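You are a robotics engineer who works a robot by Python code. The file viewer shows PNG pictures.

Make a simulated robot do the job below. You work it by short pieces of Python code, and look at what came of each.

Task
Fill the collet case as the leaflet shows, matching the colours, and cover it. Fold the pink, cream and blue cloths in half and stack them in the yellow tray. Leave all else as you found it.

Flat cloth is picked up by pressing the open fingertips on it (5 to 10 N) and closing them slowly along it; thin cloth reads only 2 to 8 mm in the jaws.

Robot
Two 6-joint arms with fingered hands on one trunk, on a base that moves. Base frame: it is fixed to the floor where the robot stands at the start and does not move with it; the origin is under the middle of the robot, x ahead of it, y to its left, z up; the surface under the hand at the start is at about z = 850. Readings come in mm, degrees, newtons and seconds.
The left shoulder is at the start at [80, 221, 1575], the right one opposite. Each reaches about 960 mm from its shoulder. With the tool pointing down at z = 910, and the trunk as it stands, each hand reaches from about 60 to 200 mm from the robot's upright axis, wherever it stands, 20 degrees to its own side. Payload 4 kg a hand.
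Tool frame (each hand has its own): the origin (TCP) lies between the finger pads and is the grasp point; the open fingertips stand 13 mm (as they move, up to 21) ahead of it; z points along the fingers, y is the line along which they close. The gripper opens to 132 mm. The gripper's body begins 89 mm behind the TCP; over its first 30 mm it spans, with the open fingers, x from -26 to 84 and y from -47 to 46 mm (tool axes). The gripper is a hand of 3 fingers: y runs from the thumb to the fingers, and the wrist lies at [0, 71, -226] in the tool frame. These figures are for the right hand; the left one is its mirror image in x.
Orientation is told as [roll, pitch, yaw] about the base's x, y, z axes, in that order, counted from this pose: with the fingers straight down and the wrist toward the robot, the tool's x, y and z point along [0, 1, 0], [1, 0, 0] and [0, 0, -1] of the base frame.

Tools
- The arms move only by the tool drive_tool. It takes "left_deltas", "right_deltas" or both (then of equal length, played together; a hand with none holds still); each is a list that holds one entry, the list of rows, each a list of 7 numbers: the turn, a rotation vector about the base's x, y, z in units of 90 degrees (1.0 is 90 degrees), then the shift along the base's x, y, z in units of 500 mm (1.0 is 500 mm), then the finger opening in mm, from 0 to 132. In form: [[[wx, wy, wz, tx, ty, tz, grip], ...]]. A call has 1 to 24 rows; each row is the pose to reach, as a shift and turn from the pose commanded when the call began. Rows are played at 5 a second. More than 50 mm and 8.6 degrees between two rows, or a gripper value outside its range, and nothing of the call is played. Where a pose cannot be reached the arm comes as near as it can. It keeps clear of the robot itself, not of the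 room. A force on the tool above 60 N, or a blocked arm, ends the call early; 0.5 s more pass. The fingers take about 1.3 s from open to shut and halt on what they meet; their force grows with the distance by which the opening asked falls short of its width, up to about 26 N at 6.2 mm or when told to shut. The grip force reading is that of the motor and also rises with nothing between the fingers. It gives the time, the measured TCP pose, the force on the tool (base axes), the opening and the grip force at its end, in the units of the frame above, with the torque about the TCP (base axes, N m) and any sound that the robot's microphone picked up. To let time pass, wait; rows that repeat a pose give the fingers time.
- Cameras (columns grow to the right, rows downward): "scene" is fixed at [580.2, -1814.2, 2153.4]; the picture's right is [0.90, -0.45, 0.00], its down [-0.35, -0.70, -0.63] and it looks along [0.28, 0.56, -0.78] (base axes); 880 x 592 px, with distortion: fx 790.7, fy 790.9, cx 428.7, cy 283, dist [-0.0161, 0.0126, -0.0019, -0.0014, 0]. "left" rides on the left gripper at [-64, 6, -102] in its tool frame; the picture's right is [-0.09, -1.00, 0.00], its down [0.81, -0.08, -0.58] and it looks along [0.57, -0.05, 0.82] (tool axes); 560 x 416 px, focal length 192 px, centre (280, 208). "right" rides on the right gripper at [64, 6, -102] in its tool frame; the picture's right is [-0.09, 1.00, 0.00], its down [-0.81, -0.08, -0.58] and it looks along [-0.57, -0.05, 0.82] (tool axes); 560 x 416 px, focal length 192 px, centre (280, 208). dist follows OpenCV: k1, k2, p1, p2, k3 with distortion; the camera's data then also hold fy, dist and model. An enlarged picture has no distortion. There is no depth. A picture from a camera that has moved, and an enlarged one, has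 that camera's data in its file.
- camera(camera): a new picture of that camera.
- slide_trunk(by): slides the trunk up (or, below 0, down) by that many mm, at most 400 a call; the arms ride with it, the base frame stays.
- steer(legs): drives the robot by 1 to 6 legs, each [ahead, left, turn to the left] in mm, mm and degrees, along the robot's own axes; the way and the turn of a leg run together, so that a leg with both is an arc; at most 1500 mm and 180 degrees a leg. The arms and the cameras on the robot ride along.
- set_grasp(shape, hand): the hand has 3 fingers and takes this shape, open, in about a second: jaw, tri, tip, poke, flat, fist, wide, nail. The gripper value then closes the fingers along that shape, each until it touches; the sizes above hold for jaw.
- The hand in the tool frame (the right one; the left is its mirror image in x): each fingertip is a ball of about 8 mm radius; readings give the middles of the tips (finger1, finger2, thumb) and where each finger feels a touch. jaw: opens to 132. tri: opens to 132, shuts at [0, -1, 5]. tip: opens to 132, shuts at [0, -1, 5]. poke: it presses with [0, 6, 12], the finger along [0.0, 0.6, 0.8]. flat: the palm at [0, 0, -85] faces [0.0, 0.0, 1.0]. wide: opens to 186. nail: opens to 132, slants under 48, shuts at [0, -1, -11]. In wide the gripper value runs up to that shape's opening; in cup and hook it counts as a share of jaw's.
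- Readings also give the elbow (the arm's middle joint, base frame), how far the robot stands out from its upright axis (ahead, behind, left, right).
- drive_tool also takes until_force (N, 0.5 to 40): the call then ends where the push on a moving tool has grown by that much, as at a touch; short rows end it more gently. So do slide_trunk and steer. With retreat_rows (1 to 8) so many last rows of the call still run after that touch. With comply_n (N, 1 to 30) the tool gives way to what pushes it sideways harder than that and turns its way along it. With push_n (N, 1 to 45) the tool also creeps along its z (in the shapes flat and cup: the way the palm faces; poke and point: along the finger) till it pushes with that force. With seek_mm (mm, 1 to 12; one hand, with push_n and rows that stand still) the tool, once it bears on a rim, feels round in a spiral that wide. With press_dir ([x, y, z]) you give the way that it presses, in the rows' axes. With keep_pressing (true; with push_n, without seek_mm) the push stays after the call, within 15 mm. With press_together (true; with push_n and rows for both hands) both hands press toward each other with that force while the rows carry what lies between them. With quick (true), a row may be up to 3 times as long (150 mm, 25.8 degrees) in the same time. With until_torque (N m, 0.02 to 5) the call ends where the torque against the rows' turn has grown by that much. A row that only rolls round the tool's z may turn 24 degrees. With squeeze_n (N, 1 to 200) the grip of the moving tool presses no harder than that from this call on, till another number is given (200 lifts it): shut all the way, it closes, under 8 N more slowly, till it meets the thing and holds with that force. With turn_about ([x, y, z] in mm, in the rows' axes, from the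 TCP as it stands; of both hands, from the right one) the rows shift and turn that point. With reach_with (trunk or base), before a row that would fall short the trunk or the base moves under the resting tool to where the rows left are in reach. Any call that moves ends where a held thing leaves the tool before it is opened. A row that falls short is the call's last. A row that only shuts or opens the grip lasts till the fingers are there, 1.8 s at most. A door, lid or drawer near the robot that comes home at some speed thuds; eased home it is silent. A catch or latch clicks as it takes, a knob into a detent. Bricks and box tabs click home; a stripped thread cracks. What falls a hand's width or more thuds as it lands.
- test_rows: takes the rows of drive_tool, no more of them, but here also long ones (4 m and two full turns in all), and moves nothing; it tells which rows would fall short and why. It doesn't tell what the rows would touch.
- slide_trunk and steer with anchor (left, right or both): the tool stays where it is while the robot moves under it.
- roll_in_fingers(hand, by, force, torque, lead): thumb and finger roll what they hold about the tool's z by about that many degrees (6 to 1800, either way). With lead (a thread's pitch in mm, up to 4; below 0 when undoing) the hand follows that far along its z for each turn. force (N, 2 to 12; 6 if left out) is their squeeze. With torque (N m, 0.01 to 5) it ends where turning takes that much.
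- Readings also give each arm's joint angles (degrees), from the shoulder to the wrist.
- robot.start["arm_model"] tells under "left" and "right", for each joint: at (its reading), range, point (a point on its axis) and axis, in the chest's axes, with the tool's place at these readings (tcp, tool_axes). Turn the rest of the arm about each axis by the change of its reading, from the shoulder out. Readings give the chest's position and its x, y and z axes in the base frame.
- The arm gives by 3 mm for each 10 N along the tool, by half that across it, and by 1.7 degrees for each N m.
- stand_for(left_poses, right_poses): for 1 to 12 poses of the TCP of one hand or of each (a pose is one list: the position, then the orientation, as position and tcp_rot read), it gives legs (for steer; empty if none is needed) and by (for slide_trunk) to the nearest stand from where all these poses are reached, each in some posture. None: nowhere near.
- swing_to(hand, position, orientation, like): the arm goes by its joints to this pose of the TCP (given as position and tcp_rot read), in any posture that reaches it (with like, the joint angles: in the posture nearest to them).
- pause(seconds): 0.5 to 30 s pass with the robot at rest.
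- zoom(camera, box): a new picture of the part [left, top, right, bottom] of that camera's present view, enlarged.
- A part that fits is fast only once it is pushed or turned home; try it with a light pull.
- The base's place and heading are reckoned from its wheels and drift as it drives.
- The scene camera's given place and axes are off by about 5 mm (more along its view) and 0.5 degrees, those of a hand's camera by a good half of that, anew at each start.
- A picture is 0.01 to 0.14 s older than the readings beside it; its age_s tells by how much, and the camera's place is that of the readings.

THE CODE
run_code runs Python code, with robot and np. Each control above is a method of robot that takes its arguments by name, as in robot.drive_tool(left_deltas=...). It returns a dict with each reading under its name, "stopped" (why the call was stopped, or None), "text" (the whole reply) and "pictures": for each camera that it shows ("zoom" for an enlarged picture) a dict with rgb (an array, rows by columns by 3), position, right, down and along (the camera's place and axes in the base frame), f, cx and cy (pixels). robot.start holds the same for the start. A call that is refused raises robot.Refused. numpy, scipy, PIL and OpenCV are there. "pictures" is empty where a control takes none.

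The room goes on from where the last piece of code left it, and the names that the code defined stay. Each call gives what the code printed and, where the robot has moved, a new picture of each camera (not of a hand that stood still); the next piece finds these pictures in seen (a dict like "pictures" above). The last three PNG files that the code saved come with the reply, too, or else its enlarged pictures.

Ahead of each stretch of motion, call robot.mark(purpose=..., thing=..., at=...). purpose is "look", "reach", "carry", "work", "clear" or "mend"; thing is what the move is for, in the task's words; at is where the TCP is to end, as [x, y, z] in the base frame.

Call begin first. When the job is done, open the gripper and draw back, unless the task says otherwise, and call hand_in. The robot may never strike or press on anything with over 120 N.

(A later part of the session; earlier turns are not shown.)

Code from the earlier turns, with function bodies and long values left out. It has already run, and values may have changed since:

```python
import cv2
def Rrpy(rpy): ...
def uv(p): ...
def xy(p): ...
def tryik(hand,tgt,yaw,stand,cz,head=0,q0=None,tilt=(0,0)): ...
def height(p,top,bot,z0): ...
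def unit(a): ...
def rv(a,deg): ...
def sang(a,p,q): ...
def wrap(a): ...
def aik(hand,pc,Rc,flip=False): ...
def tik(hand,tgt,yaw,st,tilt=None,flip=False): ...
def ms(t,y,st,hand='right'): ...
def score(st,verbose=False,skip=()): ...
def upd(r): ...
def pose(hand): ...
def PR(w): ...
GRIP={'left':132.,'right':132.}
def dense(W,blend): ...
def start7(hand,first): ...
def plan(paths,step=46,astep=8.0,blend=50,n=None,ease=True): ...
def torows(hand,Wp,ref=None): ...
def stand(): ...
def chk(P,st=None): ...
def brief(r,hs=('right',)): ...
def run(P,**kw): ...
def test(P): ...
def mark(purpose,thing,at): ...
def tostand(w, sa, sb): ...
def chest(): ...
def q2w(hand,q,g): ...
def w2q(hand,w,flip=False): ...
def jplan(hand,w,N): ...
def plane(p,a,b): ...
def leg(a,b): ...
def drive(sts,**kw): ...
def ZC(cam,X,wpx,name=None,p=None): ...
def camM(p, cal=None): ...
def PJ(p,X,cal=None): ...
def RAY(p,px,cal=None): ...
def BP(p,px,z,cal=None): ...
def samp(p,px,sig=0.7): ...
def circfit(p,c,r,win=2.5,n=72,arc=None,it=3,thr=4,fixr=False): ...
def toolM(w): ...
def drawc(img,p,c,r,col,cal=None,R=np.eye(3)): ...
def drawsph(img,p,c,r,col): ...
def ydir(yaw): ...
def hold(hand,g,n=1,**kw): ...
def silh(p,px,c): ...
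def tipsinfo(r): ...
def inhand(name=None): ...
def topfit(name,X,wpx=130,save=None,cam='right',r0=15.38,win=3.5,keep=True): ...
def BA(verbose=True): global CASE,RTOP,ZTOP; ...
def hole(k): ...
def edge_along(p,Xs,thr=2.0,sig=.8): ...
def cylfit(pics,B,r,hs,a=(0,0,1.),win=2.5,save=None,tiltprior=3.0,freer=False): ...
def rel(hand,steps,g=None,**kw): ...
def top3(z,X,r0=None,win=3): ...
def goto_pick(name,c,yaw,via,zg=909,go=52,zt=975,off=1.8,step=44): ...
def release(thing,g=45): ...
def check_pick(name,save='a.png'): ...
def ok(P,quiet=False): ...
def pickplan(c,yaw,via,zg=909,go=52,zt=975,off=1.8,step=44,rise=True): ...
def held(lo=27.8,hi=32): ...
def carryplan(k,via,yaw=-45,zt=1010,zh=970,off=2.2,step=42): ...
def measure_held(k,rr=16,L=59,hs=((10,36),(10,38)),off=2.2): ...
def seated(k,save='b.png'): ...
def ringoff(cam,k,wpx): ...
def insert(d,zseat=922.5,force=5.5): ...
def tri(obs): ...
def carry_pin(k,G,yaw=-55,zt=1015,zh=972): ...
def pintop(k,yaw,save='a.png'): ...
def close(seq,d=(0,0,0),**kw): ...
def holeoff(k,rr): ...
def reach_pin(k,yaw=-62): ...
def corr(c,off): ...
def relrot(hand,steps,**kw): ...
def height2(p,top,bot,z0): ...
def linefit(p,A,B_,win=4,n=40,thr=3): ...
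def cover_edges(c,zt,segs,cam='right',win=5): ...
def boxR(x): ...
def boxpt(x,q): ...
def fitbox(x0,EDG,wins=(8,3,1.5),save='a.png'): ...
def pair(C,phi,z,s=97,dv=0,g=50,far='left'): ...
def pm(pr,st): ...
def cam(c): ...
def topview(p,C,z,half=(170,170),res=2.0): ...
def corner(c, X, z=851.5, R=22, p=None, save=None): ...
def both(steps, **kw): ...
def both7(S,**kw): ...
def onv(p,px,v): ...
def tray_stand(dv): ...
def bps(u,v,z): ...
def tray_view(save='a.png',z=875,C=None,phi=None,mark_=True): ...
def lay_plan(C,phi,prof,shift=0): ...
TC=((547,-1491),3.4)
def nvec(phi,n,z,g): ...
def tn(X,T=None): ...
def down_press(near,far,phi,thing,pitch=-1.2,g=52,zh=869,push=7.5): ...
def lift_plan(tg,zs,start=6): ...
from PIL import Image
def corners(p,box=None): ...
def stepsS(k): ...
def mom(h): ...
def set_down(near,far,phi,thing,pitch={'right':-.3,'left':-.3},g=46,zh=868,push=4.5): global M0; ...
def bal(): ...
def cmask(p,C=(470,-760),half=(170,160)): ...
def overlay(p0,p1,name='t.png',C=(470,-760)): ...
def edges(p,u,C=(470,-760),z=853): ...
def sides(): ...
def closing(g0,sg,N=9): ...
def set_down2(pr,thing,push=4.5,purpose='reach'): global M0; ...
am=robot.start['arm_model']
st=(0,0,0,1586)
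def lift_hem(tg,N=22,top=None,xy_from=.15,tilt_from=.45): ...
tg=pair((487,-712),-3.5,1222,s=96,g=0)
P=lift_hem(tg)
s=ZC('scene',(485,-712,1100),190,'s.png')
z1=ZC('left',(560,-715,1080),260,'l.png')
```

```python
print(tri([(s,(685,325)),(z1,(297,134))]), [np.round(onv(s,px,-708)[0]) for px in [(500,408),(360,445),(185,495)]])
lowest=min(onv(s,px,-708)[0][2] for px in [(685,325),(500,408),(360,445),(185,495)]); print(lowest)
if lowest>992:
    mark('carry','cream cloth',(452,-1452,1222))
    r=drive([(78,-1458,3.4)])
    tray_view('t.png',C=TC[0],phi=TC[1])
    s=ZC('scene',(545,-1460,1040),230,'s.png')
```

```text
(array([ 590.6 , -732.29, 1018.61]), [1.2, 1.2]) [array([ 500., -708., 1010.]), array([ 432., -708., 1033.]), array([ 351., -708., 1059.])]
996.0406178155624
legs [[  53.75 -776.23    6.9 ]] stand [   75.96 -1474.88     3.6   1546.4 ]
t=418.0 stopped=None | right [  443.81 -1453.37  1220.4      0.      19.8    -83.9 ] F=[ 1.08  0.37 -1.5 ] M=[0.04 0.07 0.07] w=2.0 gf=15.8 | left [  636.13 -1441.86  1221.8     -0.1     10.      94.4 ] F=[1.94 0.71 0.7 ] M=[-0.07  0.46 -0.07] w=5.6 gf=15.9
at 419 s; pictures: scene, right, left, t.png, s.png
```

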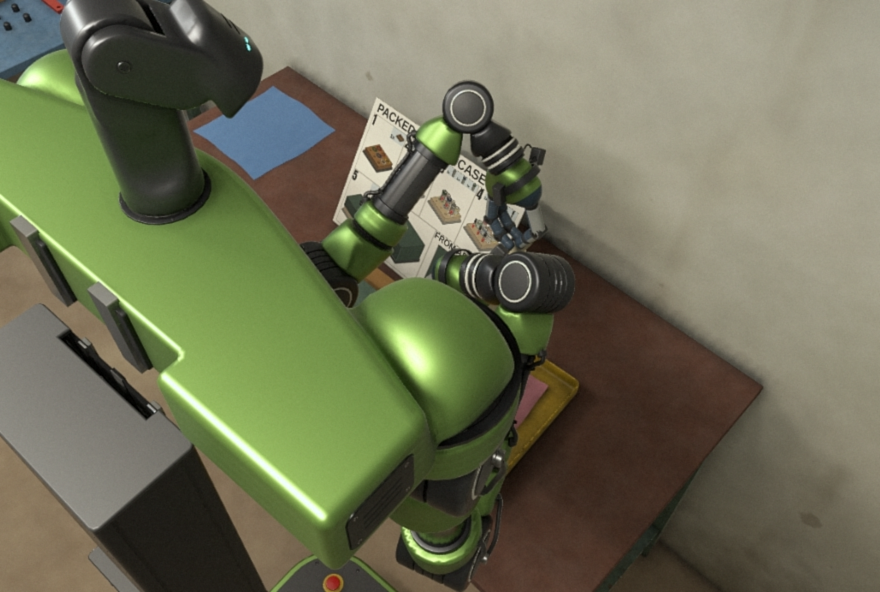

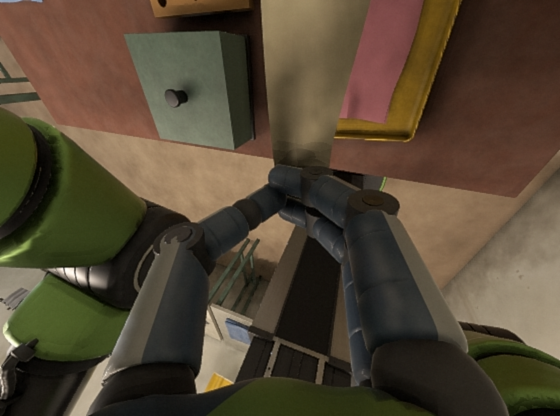

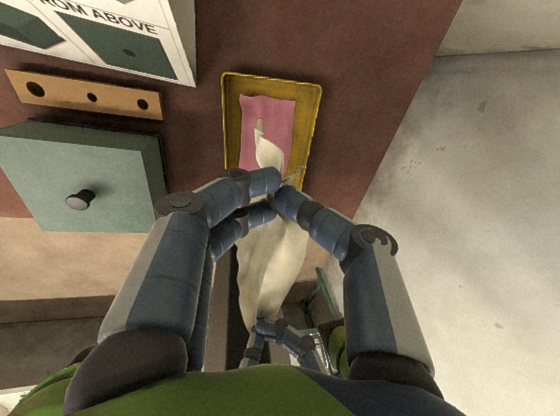

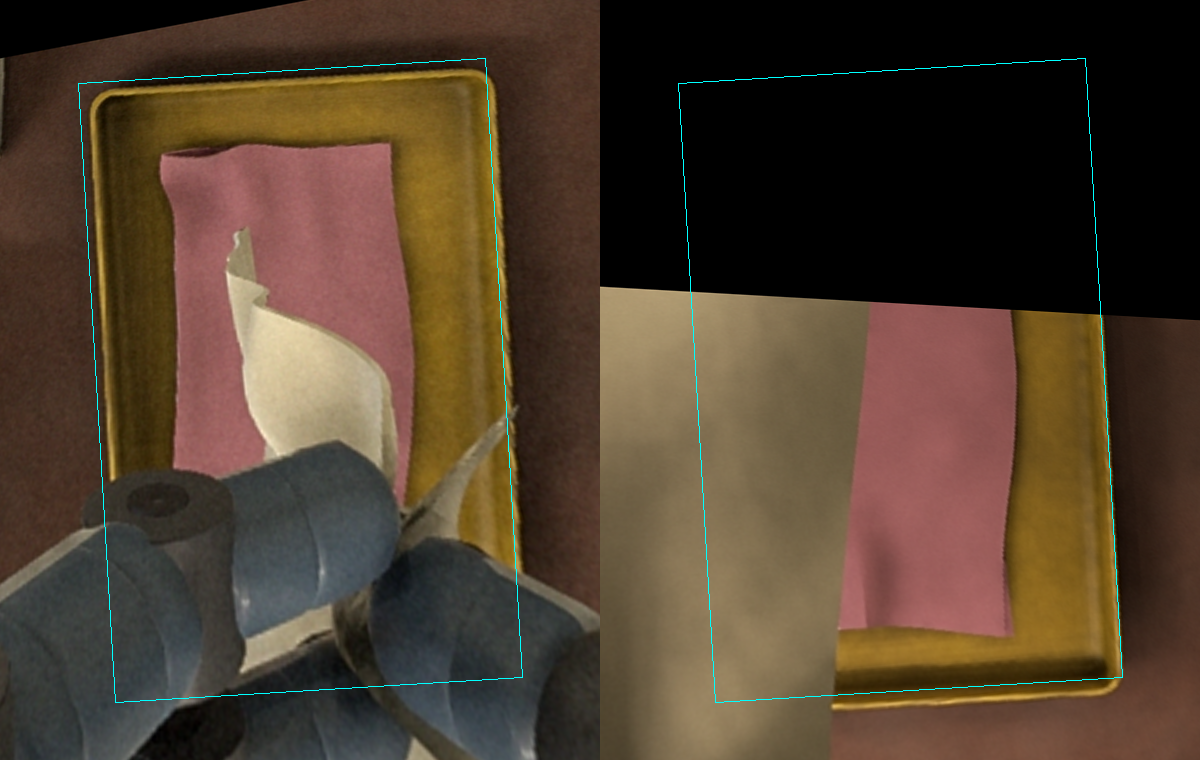

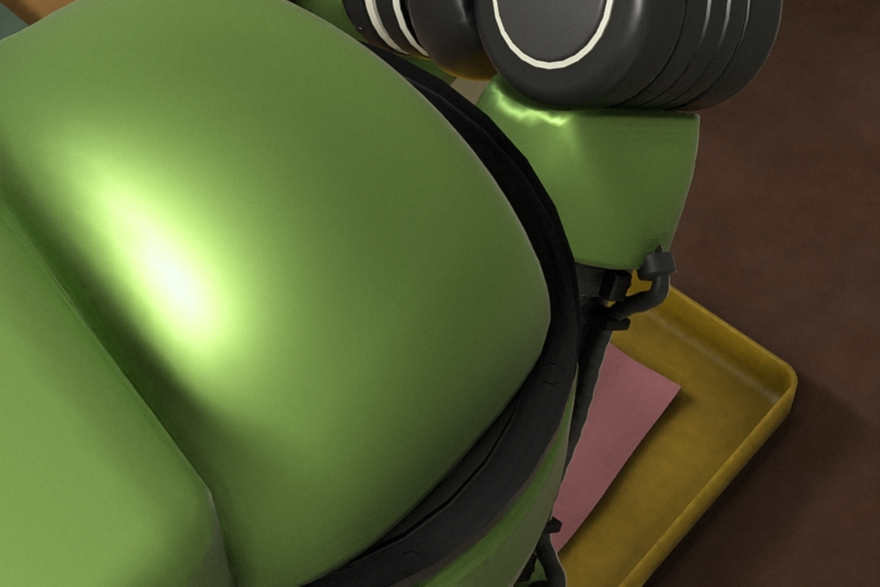

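```python
TC=((541,-1493),2.5)
def tray_pose(n,z,pr=0,pl=0,s_=96,shift=-2,g=0,dn=0,dz=0):
    C,phi=TC; t,nn=ydir(phi),ydir(phi+90); c=np.array([C[0],C[1],z])+nn*n+t*shift
    return {'left':np.r_[c+t*s_+nn*dn/2+[0,0,dz/2],0,pl,phi+90,g],'right':np.r_[c-t*s_-nn*dn/2-[0,0,dz/2],0,pr,phi-88,g]}
def tray_plan(prof,**kw):
    L=[tray_pose(*p,**kw) for p in prof]; return {h:np.array([x[h] for x in L]) for h in ('left','right')}
def tnz(X): 
    C,phi=TC; d=np.atleast_2d(X)-np.array([C[0],C[1],0]); return np.round(np.c_[d@ydir(phi),d@ydir(phi+90),d[:,2]],1)
print(tnz(pose('left')[:3]),tnz(pose('right')[:3]))
prof=[(40,1217,19.5,9.5),(28,1207,19,8.5),(8,1192,18,7),(-16,1175,17,5),(-42,1157,16,3),(-68,1139,15,1.5),(-92,1122,14,0),(-111,1106,13,0),(-123,1092,12,0),(-129,1079,11,0),(-129,1070,10,0),(-124,1065,9,0),
      (-114,1062,8,0),(-101,1059,7,0),(-86,1056,6,0),(-71,1053,5,0),(-56,1051,4,0),(-42,1049,3,0),(-31,1047,2.5,0),(-24,1045,2,0)]
P=tray_plan(prof); chk(P)
def tray_look(z=857,name='t.png'):
    global PL,PR_
    PL=cam('left'); PR_=cam('right'); ims=[]
    C,phi=TC
    for c,t0 in (('left',85),('right',-85)):
        X=np.array([C[0],C[1],z])+ydir(phi)*t0
        p=ZC(c,X,300); 
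        ts=175-np.arange(700)/2.; ns=125-np.arange(500)/2.
        T,N=np.meshgrid(ts,ns,indexing='ij'); XX=np.array([C[0],C[1],z])+T.reshape(-1,1)*ydir(phi)+N.reshape(-1,1)*ydir(phi+90)
        def rm(p):
            px=PJ(p,XX).astype(np.float32).reshape(*T.shape,2); inside=(px[...,0]>=0)&(px[...,0]<p['rgb'].shape[1]-1)&(px[...,1]>=0)&(px[...,1]<p['rgb'].shape[0]-1)
            return cv2.remap(p['rgb'],px[...,0],px[...,1],cv2.INTER_CUBIC),inside
        a,_=rm(PL if c=='left' else PR_); b,m=rm(p); a[m]=b[m]
        for n in (-100,-50,0,50,100): a[::6,int((125-n)*2)]=(0,255,255)
        for t in (-150,-100,-50,0,50,100,150): a[int((175-t)*2),::6]=(0,255,255)
        ims.append(a)
    Image.fromarray(np.hstack(ims)).resize((1400,980),Image.LANCZOS).save(name)
if ok(P):
    mark('carry','cream cloth',P['right'][-1]); r=run(P)
    tray_look()
```

```text
[[  97.3   46.9 1221.8]] [[ -95.4   43.8 1220.4]]
left 20 rows; min joint margin 8.3, min reach margin 89.7 end q [-25.22  23.95   0.    80.66  36.   -86.66 117.89]
right 20 rows; min joint margin -2.1, min reach margin 315.1 end q [-14.06 -11.4    0.   123.8   41.29 -98.28 114.7 ]
['right hand would fall short: row 8, 9, 10 (row 8: joint 5 at its end (1 is at the shoulder); short by 13.0 mm and 1.0 degrees; another posture of the arm reaches the last pose; with reach_with the robot looks for a place from which the rows are in reach)']
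at 420 s; pictures: scene
```

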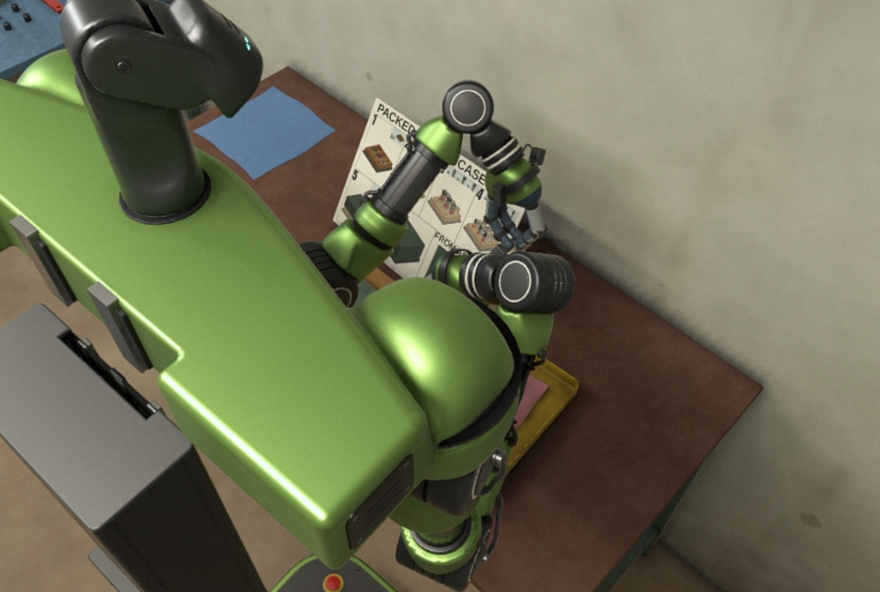

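```python
prof=[(41,1216,20,9.5),(31,1203,20,8.5),(14,1184,20,7),(-8,1163,20,5),(-33,1142,20,3),(-59,1123,20,1.5),(-84,1107,20,0),(-104,1094,20,0),(-118,1083,20,0),(-125,1074,19,0),(-125,1067,18,0),(-121,1063,16,0),
      (-112,1061,14,0),(-100,1058,12,0),(-86,1056,10,0),(-71,1053,8,0),(-56,1051,6,0),(-42,1049,4,0),(-31,1047,3,0),(-24,1045,2,0)]
P=tray_plan(prof)
P['right'][:,3]=np.interp(np.arange(20),[0,6,11,17],[0,5,5,0])
chk(P)
if ok(P):
    mark('carry','cream cloth',P['right'][-1]); r=run(P)
    tray_look()
```

```text
left 20 rows; min joint margin 8.3, min reach margin 90.6 end q [-25.22  23.95   0.    80.66  36.   -86.66 117.89]
right 20 rows; min joint margin 1.4, min reach margin 315.1 end q [-14.06 -11.4    0.   123.8   41.29 -98.28 114.7 ]
t=425.4 stopped=None | left [  636.3  -1514.47  1045.1      0.      -0.1     92.6 ] F=[1.58 0.3  1.  ] M=[-0.03  0.36  0.02] w=5.5 gf=16.2 | right [  444.01 -1523.14  1044.7     -0.1      2.3    -85.6 ] F=[ 0.29  0.22 -0.6 ] M=[-0.02  0.01  0.02] w=2.0 gf=16.0
at 426 s; pictures: scene, right, left, t.png
```

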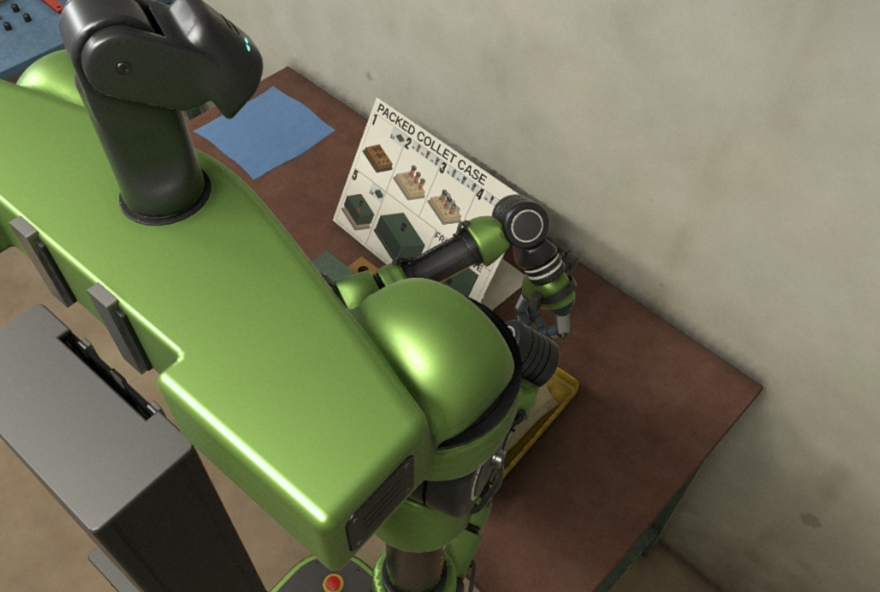

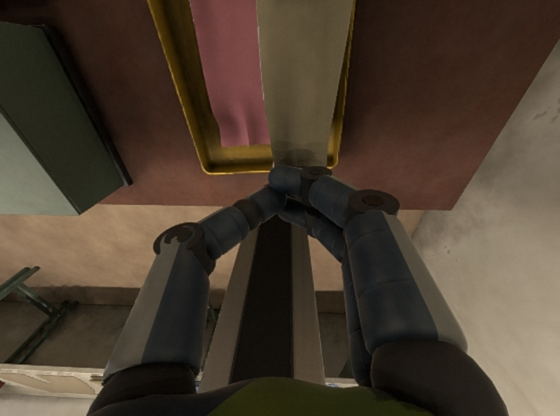

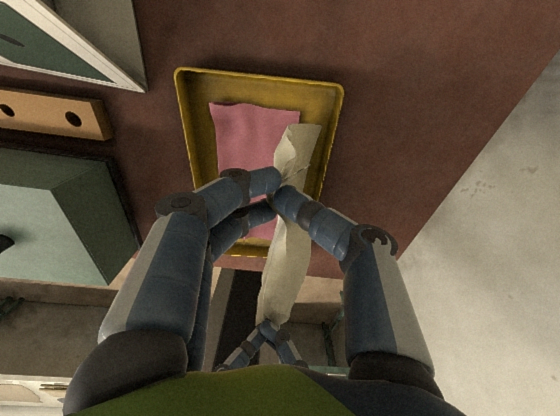

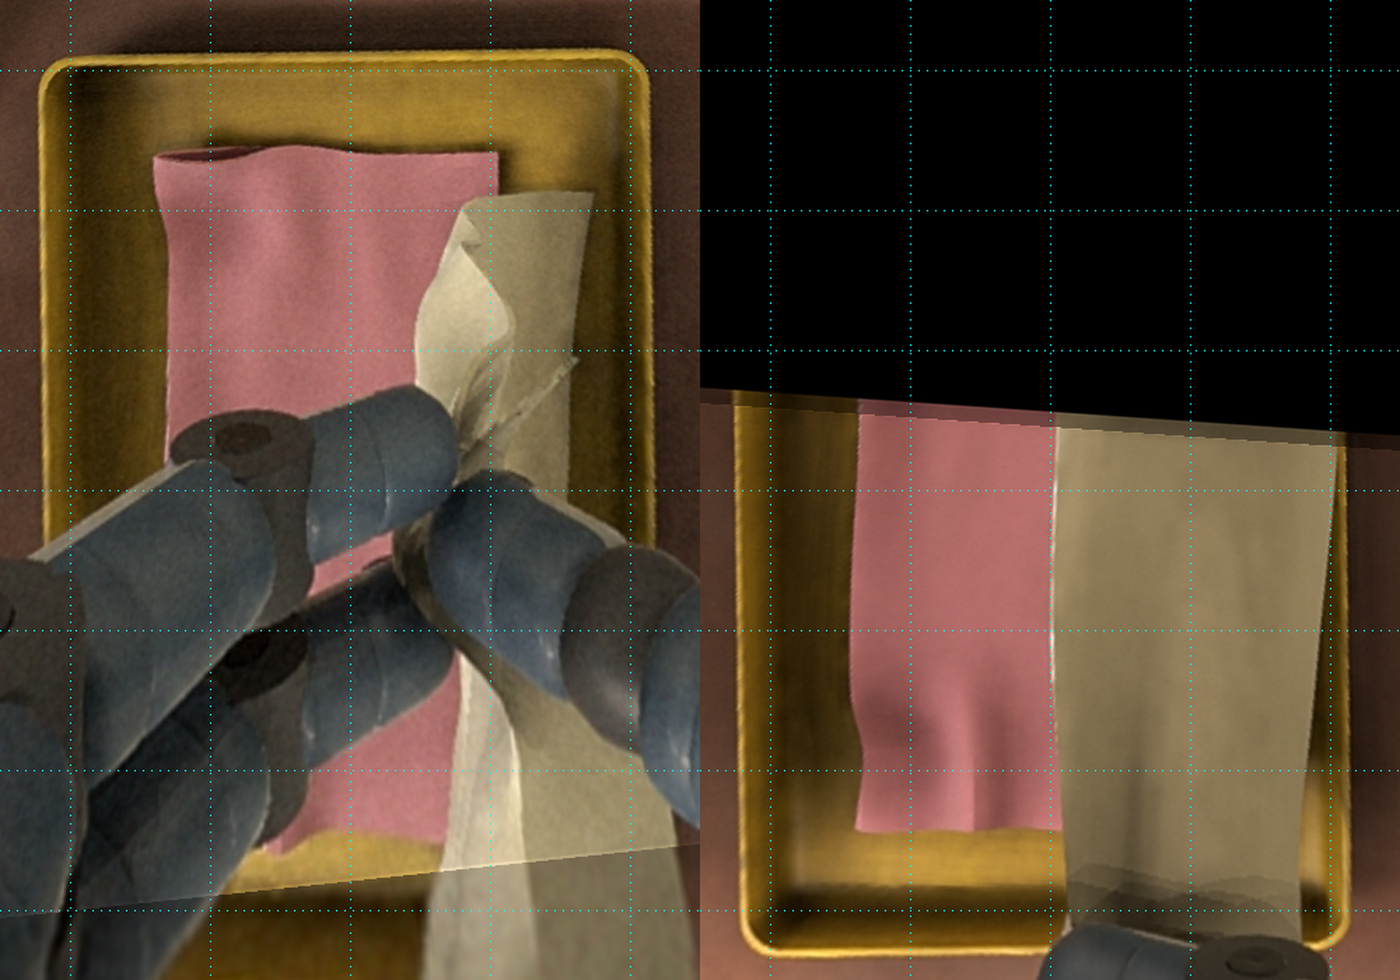

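```python
s=ZC('scene',(520,-1560,860),110,'s.png')
z1=ZC('left',(480,-1550,860),150,'l.png')
```

```text
at 426 s; pictures: s.png, l.png
```

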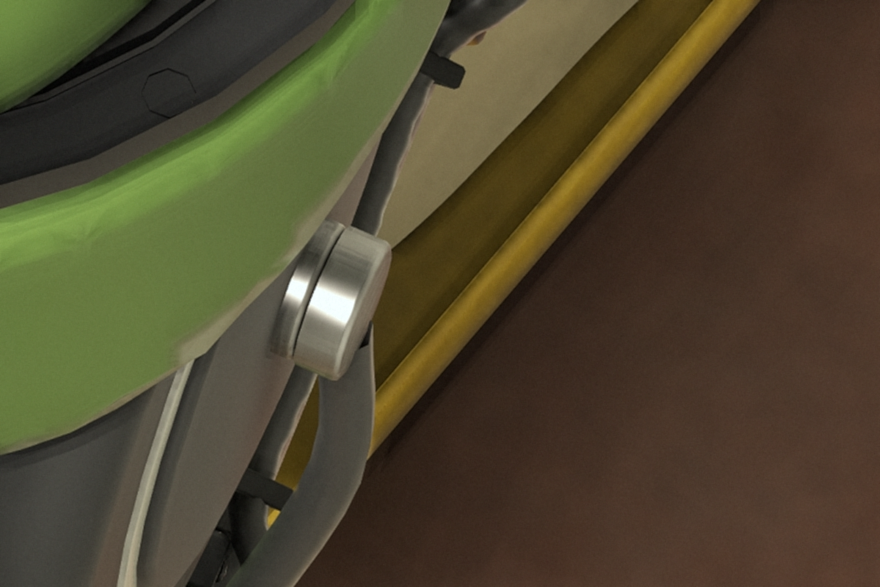

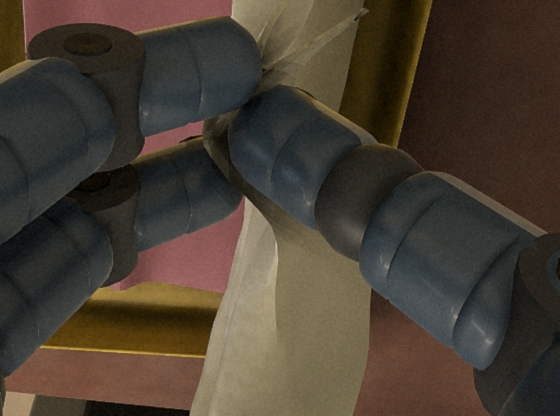

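```python
print(tnz(BP(s,np.array([(635,3),(540,102),(450,195),(395,246)]),854)))
print('rim',tnz(BP(s,np.array([(735,3),(560,203),(380,420)]),875)))
```

```text
[[ 67.  -60.6 854. ]
 [ 31.5 -60.  854. ]
 [ -1.2 -59.4 854. ]
 [-19.7 -58.  854. ]]
rim [[ 71.8 -83.1 875. ]
 [  4.4 -84.4 875. ]
 [-64.  -87.4 875. ]]
at 426 s; pictures: none, as the robot has not moved
```

```python
prof=[(-21,1045,2,0),(-13,1044,1,0),(-3,1042,0,0),(6,1037,0,0),(16,1028,0,0),(27,1016,0,0),(38,1003,0,0),(49,989,0,0),(58,976,0,0),(64,967,0,0),(66,963,0,0)]
P=tray_plan(prof)
for h in P: P[h][:,:3]+=np.interp(np.arange(11),[0,4],[1,8])[:,None]*ydir(TC[1])
chk(P)
if ok(P):
    mark('work','cream cloth',P['right'][-1]); r=run(P)
    tray_look()
    z1=ZC('left',(640,-1450,880),260,'l.png')
```

```text
left 11 rows; min joint margin 27.0, min reach margin 101.1 end q [-15.47  19.55   0.    73.6   38.79 -83.43 103.24]
right 11 rows; min joint margin 17.0, min reach margin 226.7 end q [-29.9   -6.42   0.   105.7   35.02 -79.49 118.68]
t=428.7 stopped=None | left [  640.13 -1421.34   963.2      0.      -0.1     92.6 ] F=[1.78 0.87 1.2 ] M=[-0.12  0.38  0.03] w=5.5 gf=15.8 | right [  448.02 -1430.39   963.2      0.      -0.2    -85.5 ] F=[0.  0.  0.2] M=[-0.   -0.04  0.01] w=2.0 gf=16.2
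at 429 s; pictures: scene, right, left, t.png, l.png
```

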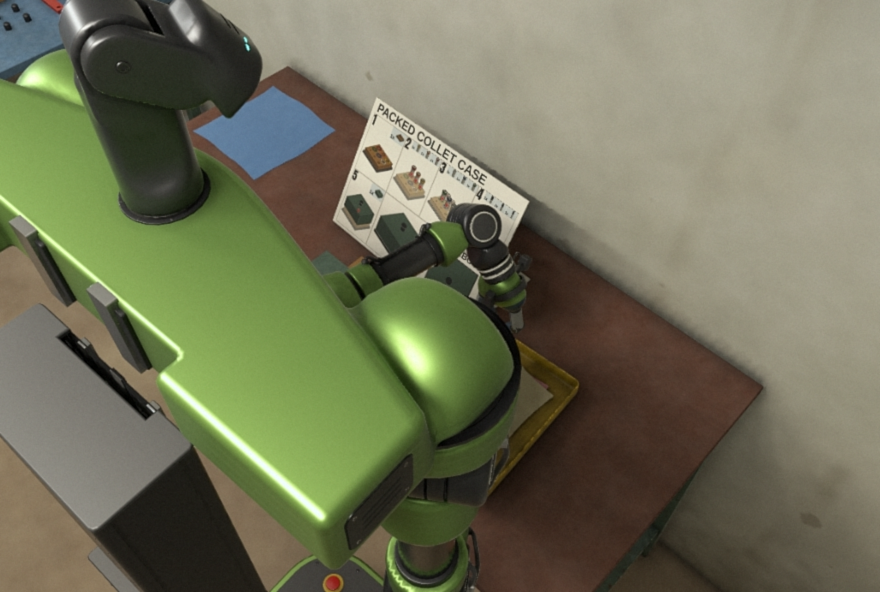

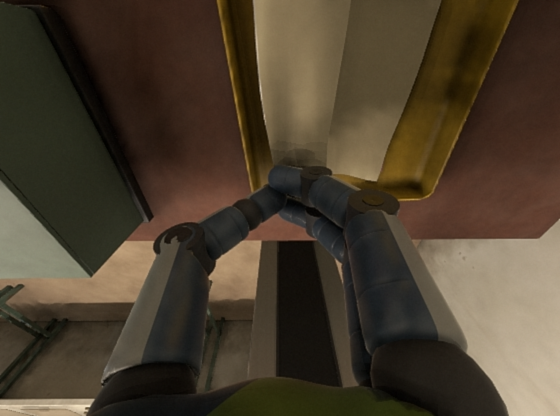

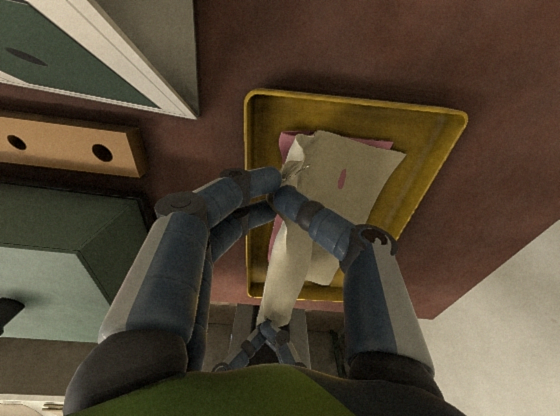

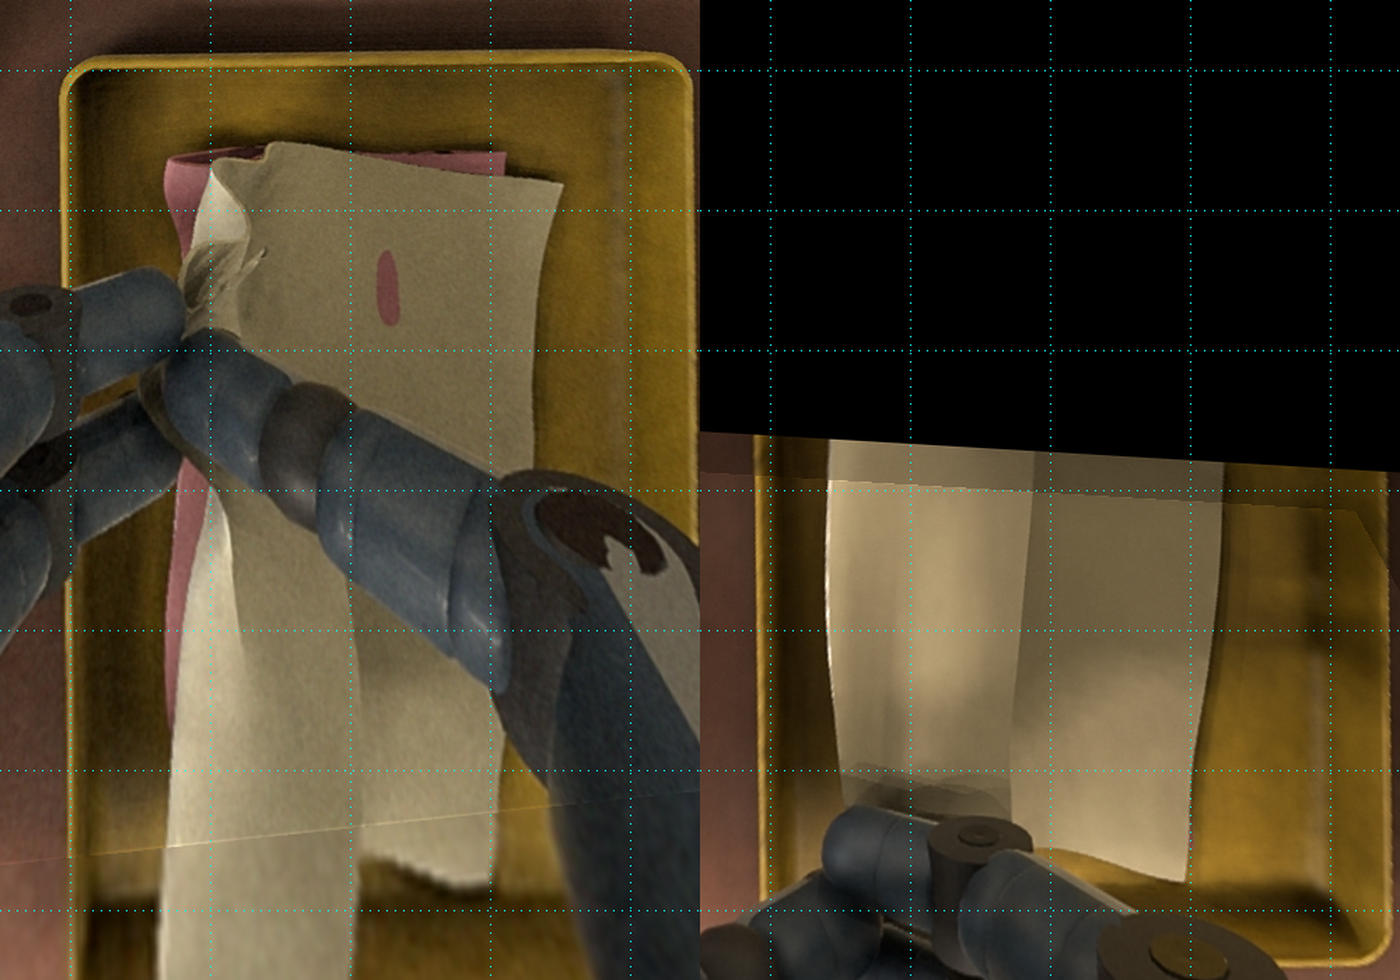

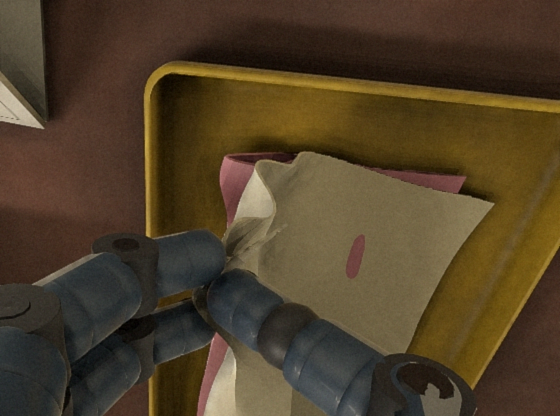

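```python
def tray2(L):
    # rows: (near t,n,z, far t,n,z, yaw offset)
    C,phi=TC; t,nn=ydir(phi),ydir(phi+90); c=np.array([C[0],C[1],0.]); W={'left':[],'right':[]}
    for a in L:
        W['right'].append(np.r_[c+t*a[0]+nn*a[1]+[0,0,a[2]],0,0,phi-88+a[6],GRIP['right']])
        W['left'].append(np.r_[c+t*a[3]+nn*a[4]+[0,0,a[5]],0,0,phi+90+a[6],GRIP['left']])
    return {h:np.array(W[h]) for h in W}
print(tnz(pose('right')[:3]),tnz(pose('left')[:3]))
L=[(-90+f*1,66+f*7,963-f*8,102-f*1,66+f*37,963-f*8,f*7) for f in (.08,.25,.45,.65,.82,.94,1)]
P=tray2(L); chk(P)
if ok(P):
    r=run(P); tray_look()
    z1=ZC('left',(640,-1450,880),260,'l.png')
```

```text
[[-90.2  66.6 963.2]] [[102.2  67.3 963.2]]
left 7 rows; min joint margin 31.7, min reach margin 102.0 end q [-11.59  16.68   0.    76.43  38.28 -81.45 105.67]
right 7 rows; min joint margin 32.7, min reach margin 212.4 end q [-30.19  -4.6    0.   102.54  37.03 -82.29 112.43]
t=430.7 stopped=None | left [  637.95 -1385.9    954.7      0.1      0.3     99.5 ] F=[1.9  0.61 0.7 ] M=[-0.11  0.41  0.01] w=5.5 gf=15.7 | right [  449.22 -1423.82   954.9      0.       0.1    -78.4 ] F=[-0.09  0.66  0.  ] M=[-0.1  -0.05  0.03] w=2.0 gf=16.4
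at 431 s; pictures: scene, right, left, t.png, l.png
```

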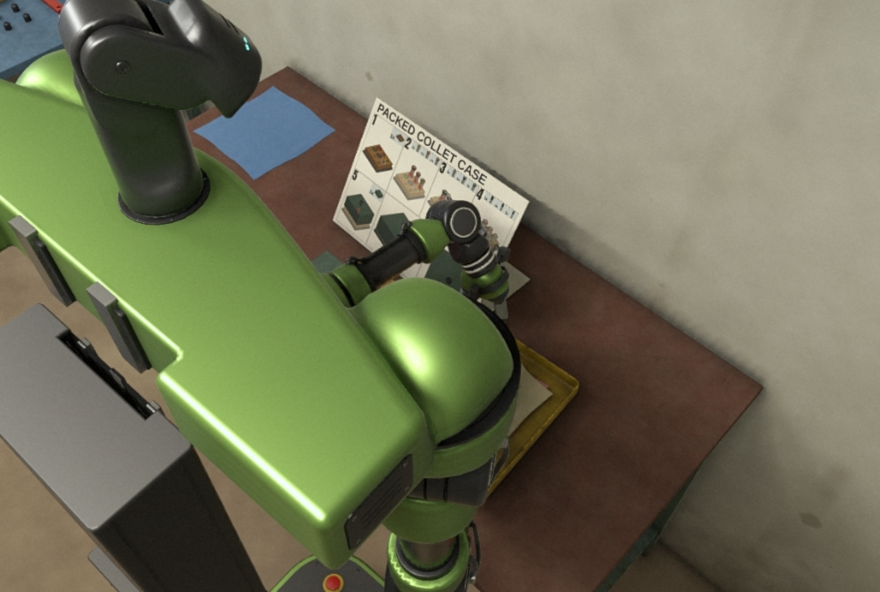

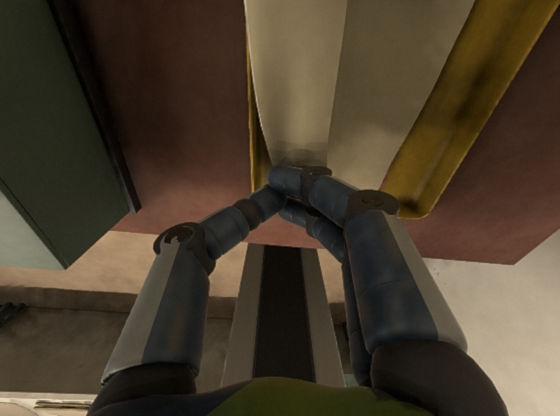

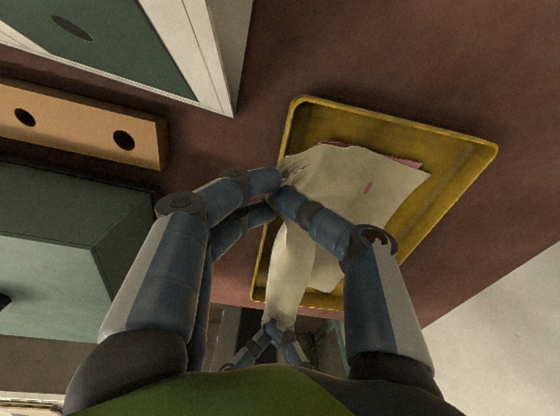

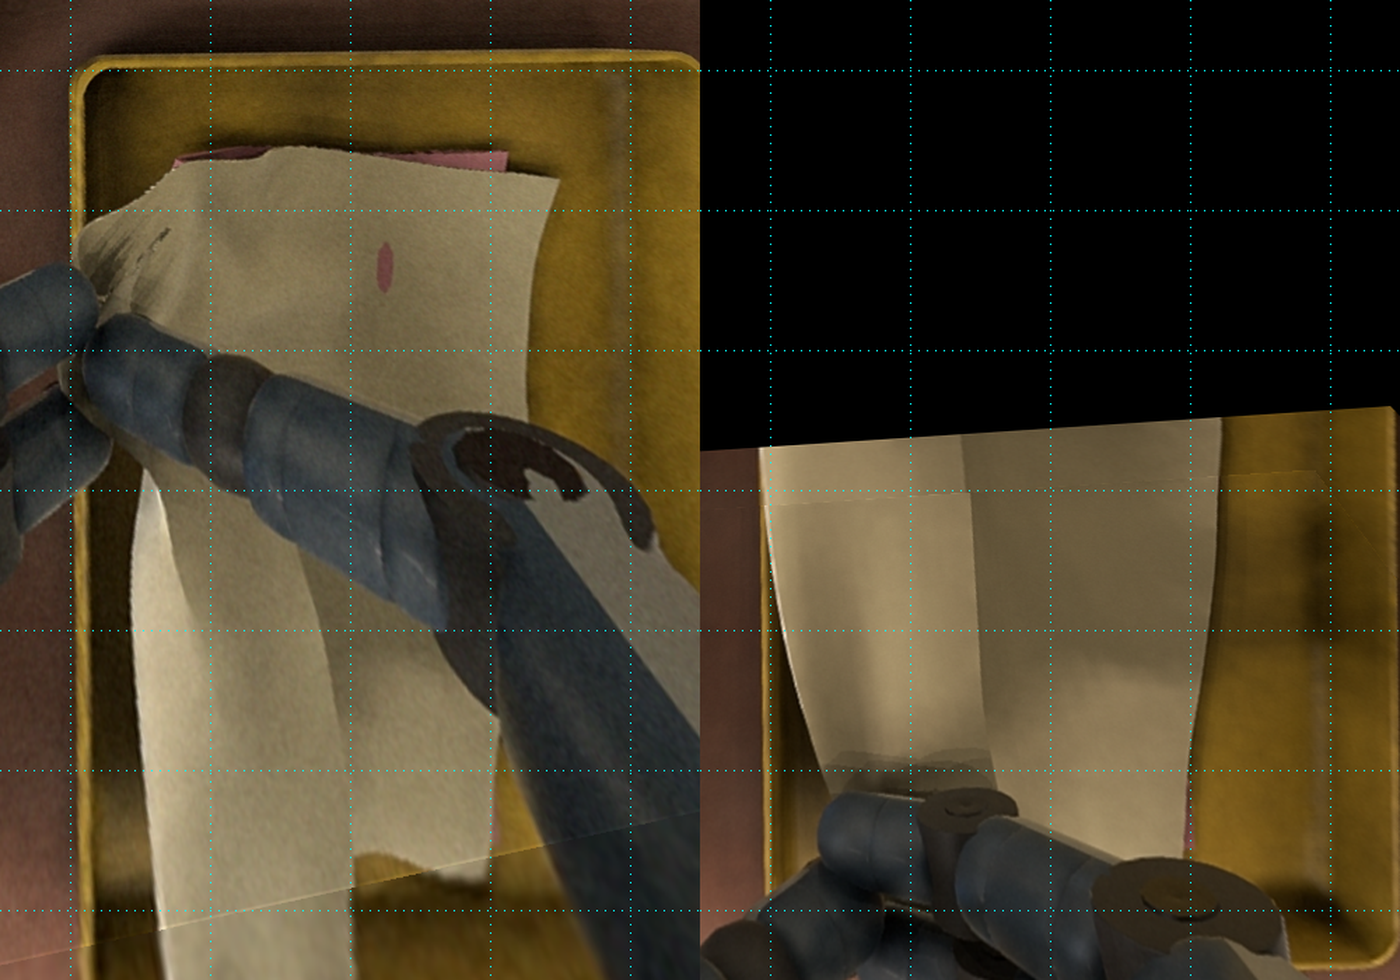

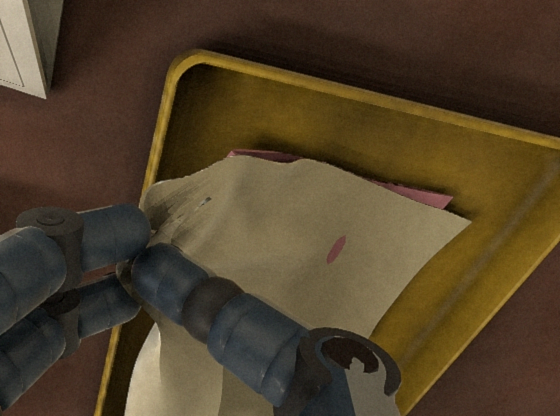

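```python
L=[(-89+f*5,73+f*4,955-f*1,101-f*.5,103+f*20,955-f*1,7+f*3) for f in (.15,.4,.65,.88,1)]
P=tray2(L); chk(P)
if ok(P):
    r=run(P); tray_look()
```

```text
left 5 rows; min joint margin 33.6, min reach margin 111.2 end q [ -9.4   15.47   0.    77.97  38.09 -81.21 106.51]
right 5 rows; min joint margin 31.0, min reach margin 204.8 end q [-30.12  -3.12   0.   100.83  37.77 -83.96 109.85]
t=433.3 stopped=None | left [  635.15 -1365.48   953.8     -0.2      0.     102.  ] F=[2.26 1.02 1.1 ] M=[-0.15  0.44  0.01] w=5.5 gf=16.2 | right [  453.72 -1419.66   954.4      0.      -0.1    -75.5 ] F=[-0.59  0.73 -0.5 ] M=[-0.11 -0.09  0.  ] w=2.0 gf=16.2
at 433 s; pictures: scene, right, left, t.png
```

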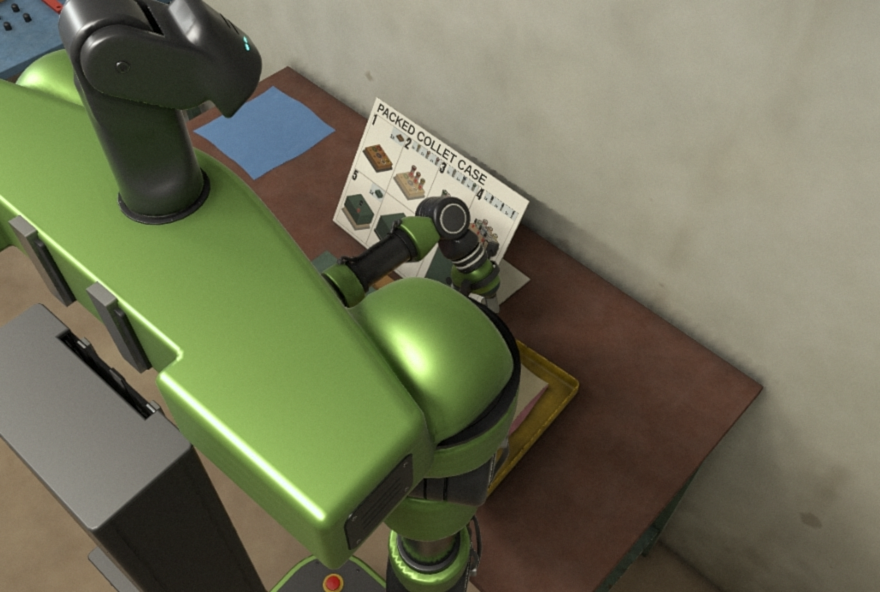

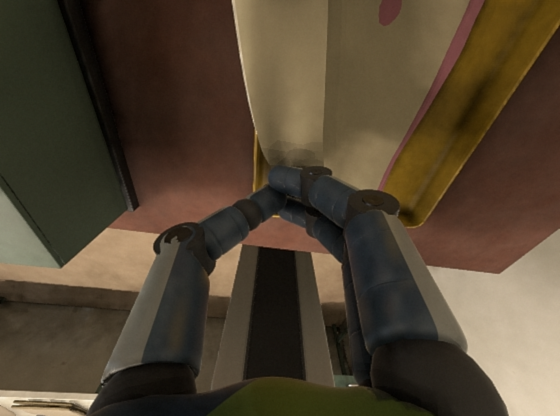

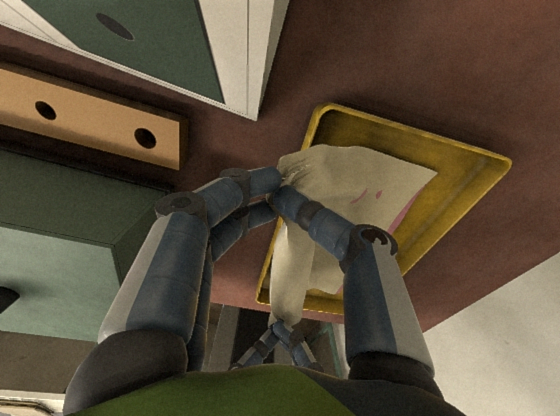

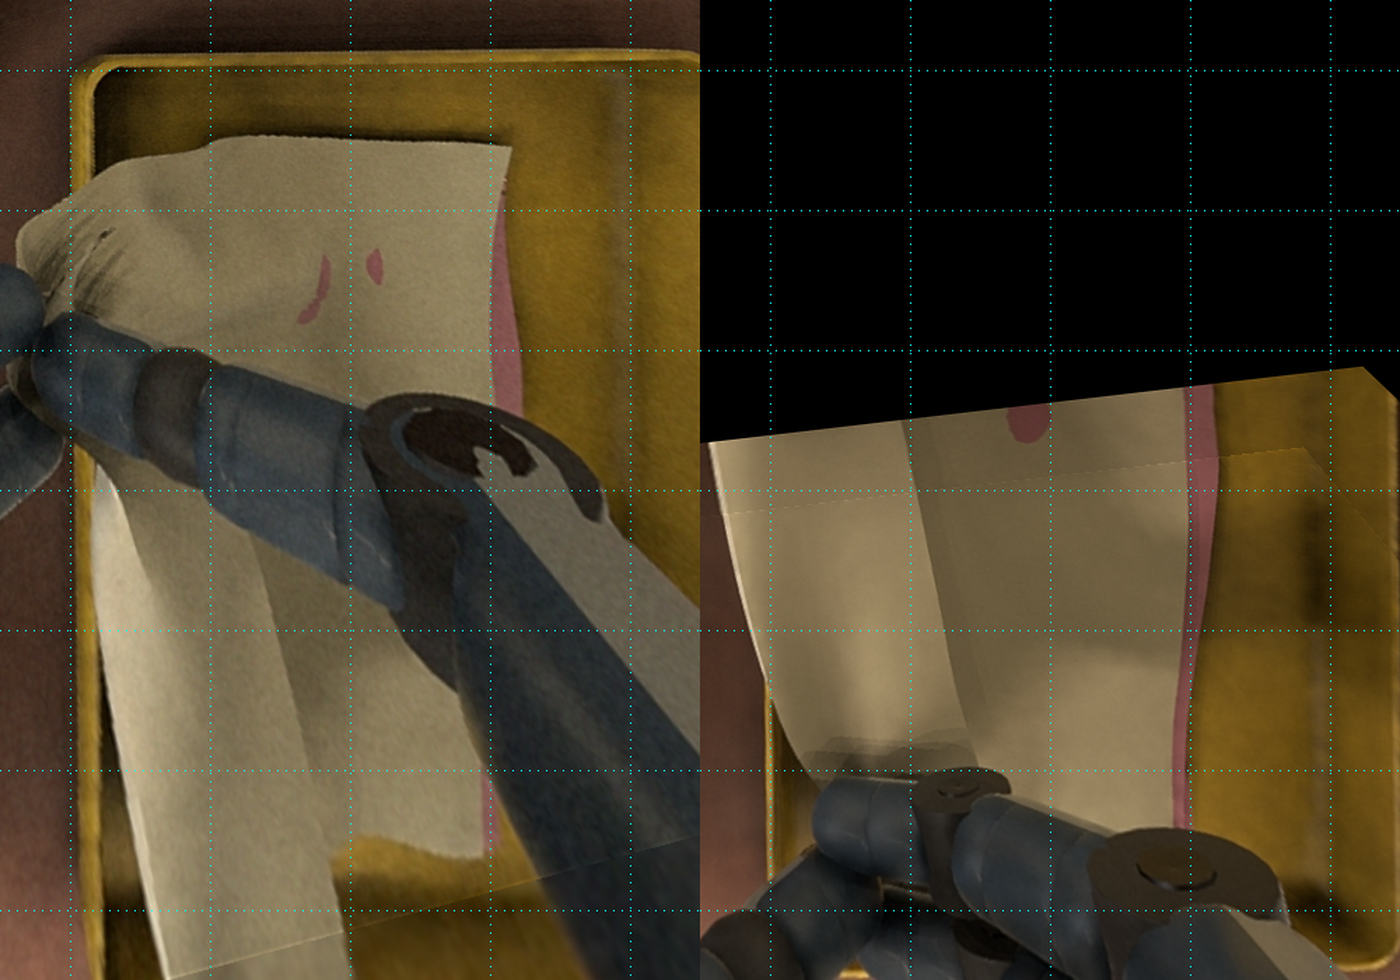

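```python
N_=[(-85,76,951),(-88,72,943),(-91,64,936),(-94,53,928),(-96,41,920),(-98,29,912),(-99,18,905),(-99,9,900),(-99,4,897)]
F_=[(100,116,954),(100,100,955),(99,80,953),(98,60,945),(97,41,934),(96,23,922),(96,7,910),(96,-6,901),(96,-13,896)]
Y_=[9,7,5,2.5,0,-2,-3.5,-4.5,-5]
P=tray2([(*a,*b,y) for a,b,y in zip(N_,F_,Y_)]); chk(P)
if ok(P):
    mark('work','cream cloth',P['right'][-1]); r=run(P); tray_look(860)
    z1=ZC('left',(645,-1495,870),260,'l.png'); z2=ZC('right',(440,-1500,870),260,'r.png')
```

```text
left 9 rows; min joint margin 33.8, min reach margin 40.5 end q [-23.79  26.97   0.    50.75  40.86 -69.43  95.71]
right 9 rows; min joint margin 32.0, min reach margin 201.7 end q [-21.19 -12.25   0.   100.12  37.69 -72.49 108.63]
t=435.7 stopped=None | left [  637.18 -1502.71   896.4     -0.1     -0.1     88.  ] F=[1.22 1.38 1.  ] M=[-0.2   0.42  0.02] w=5.5 gf=15.8 | right [  442.01 -1494.53   897.2      0.3     -0.1    -90.3 ] F=[ 1.08  0.69 -0.2 ] M=[-0.11  0.03  0.03] w=1.8 gf=16.1
at 436 s; pictures: scene, right, left, t.png, l.png, r.png
```

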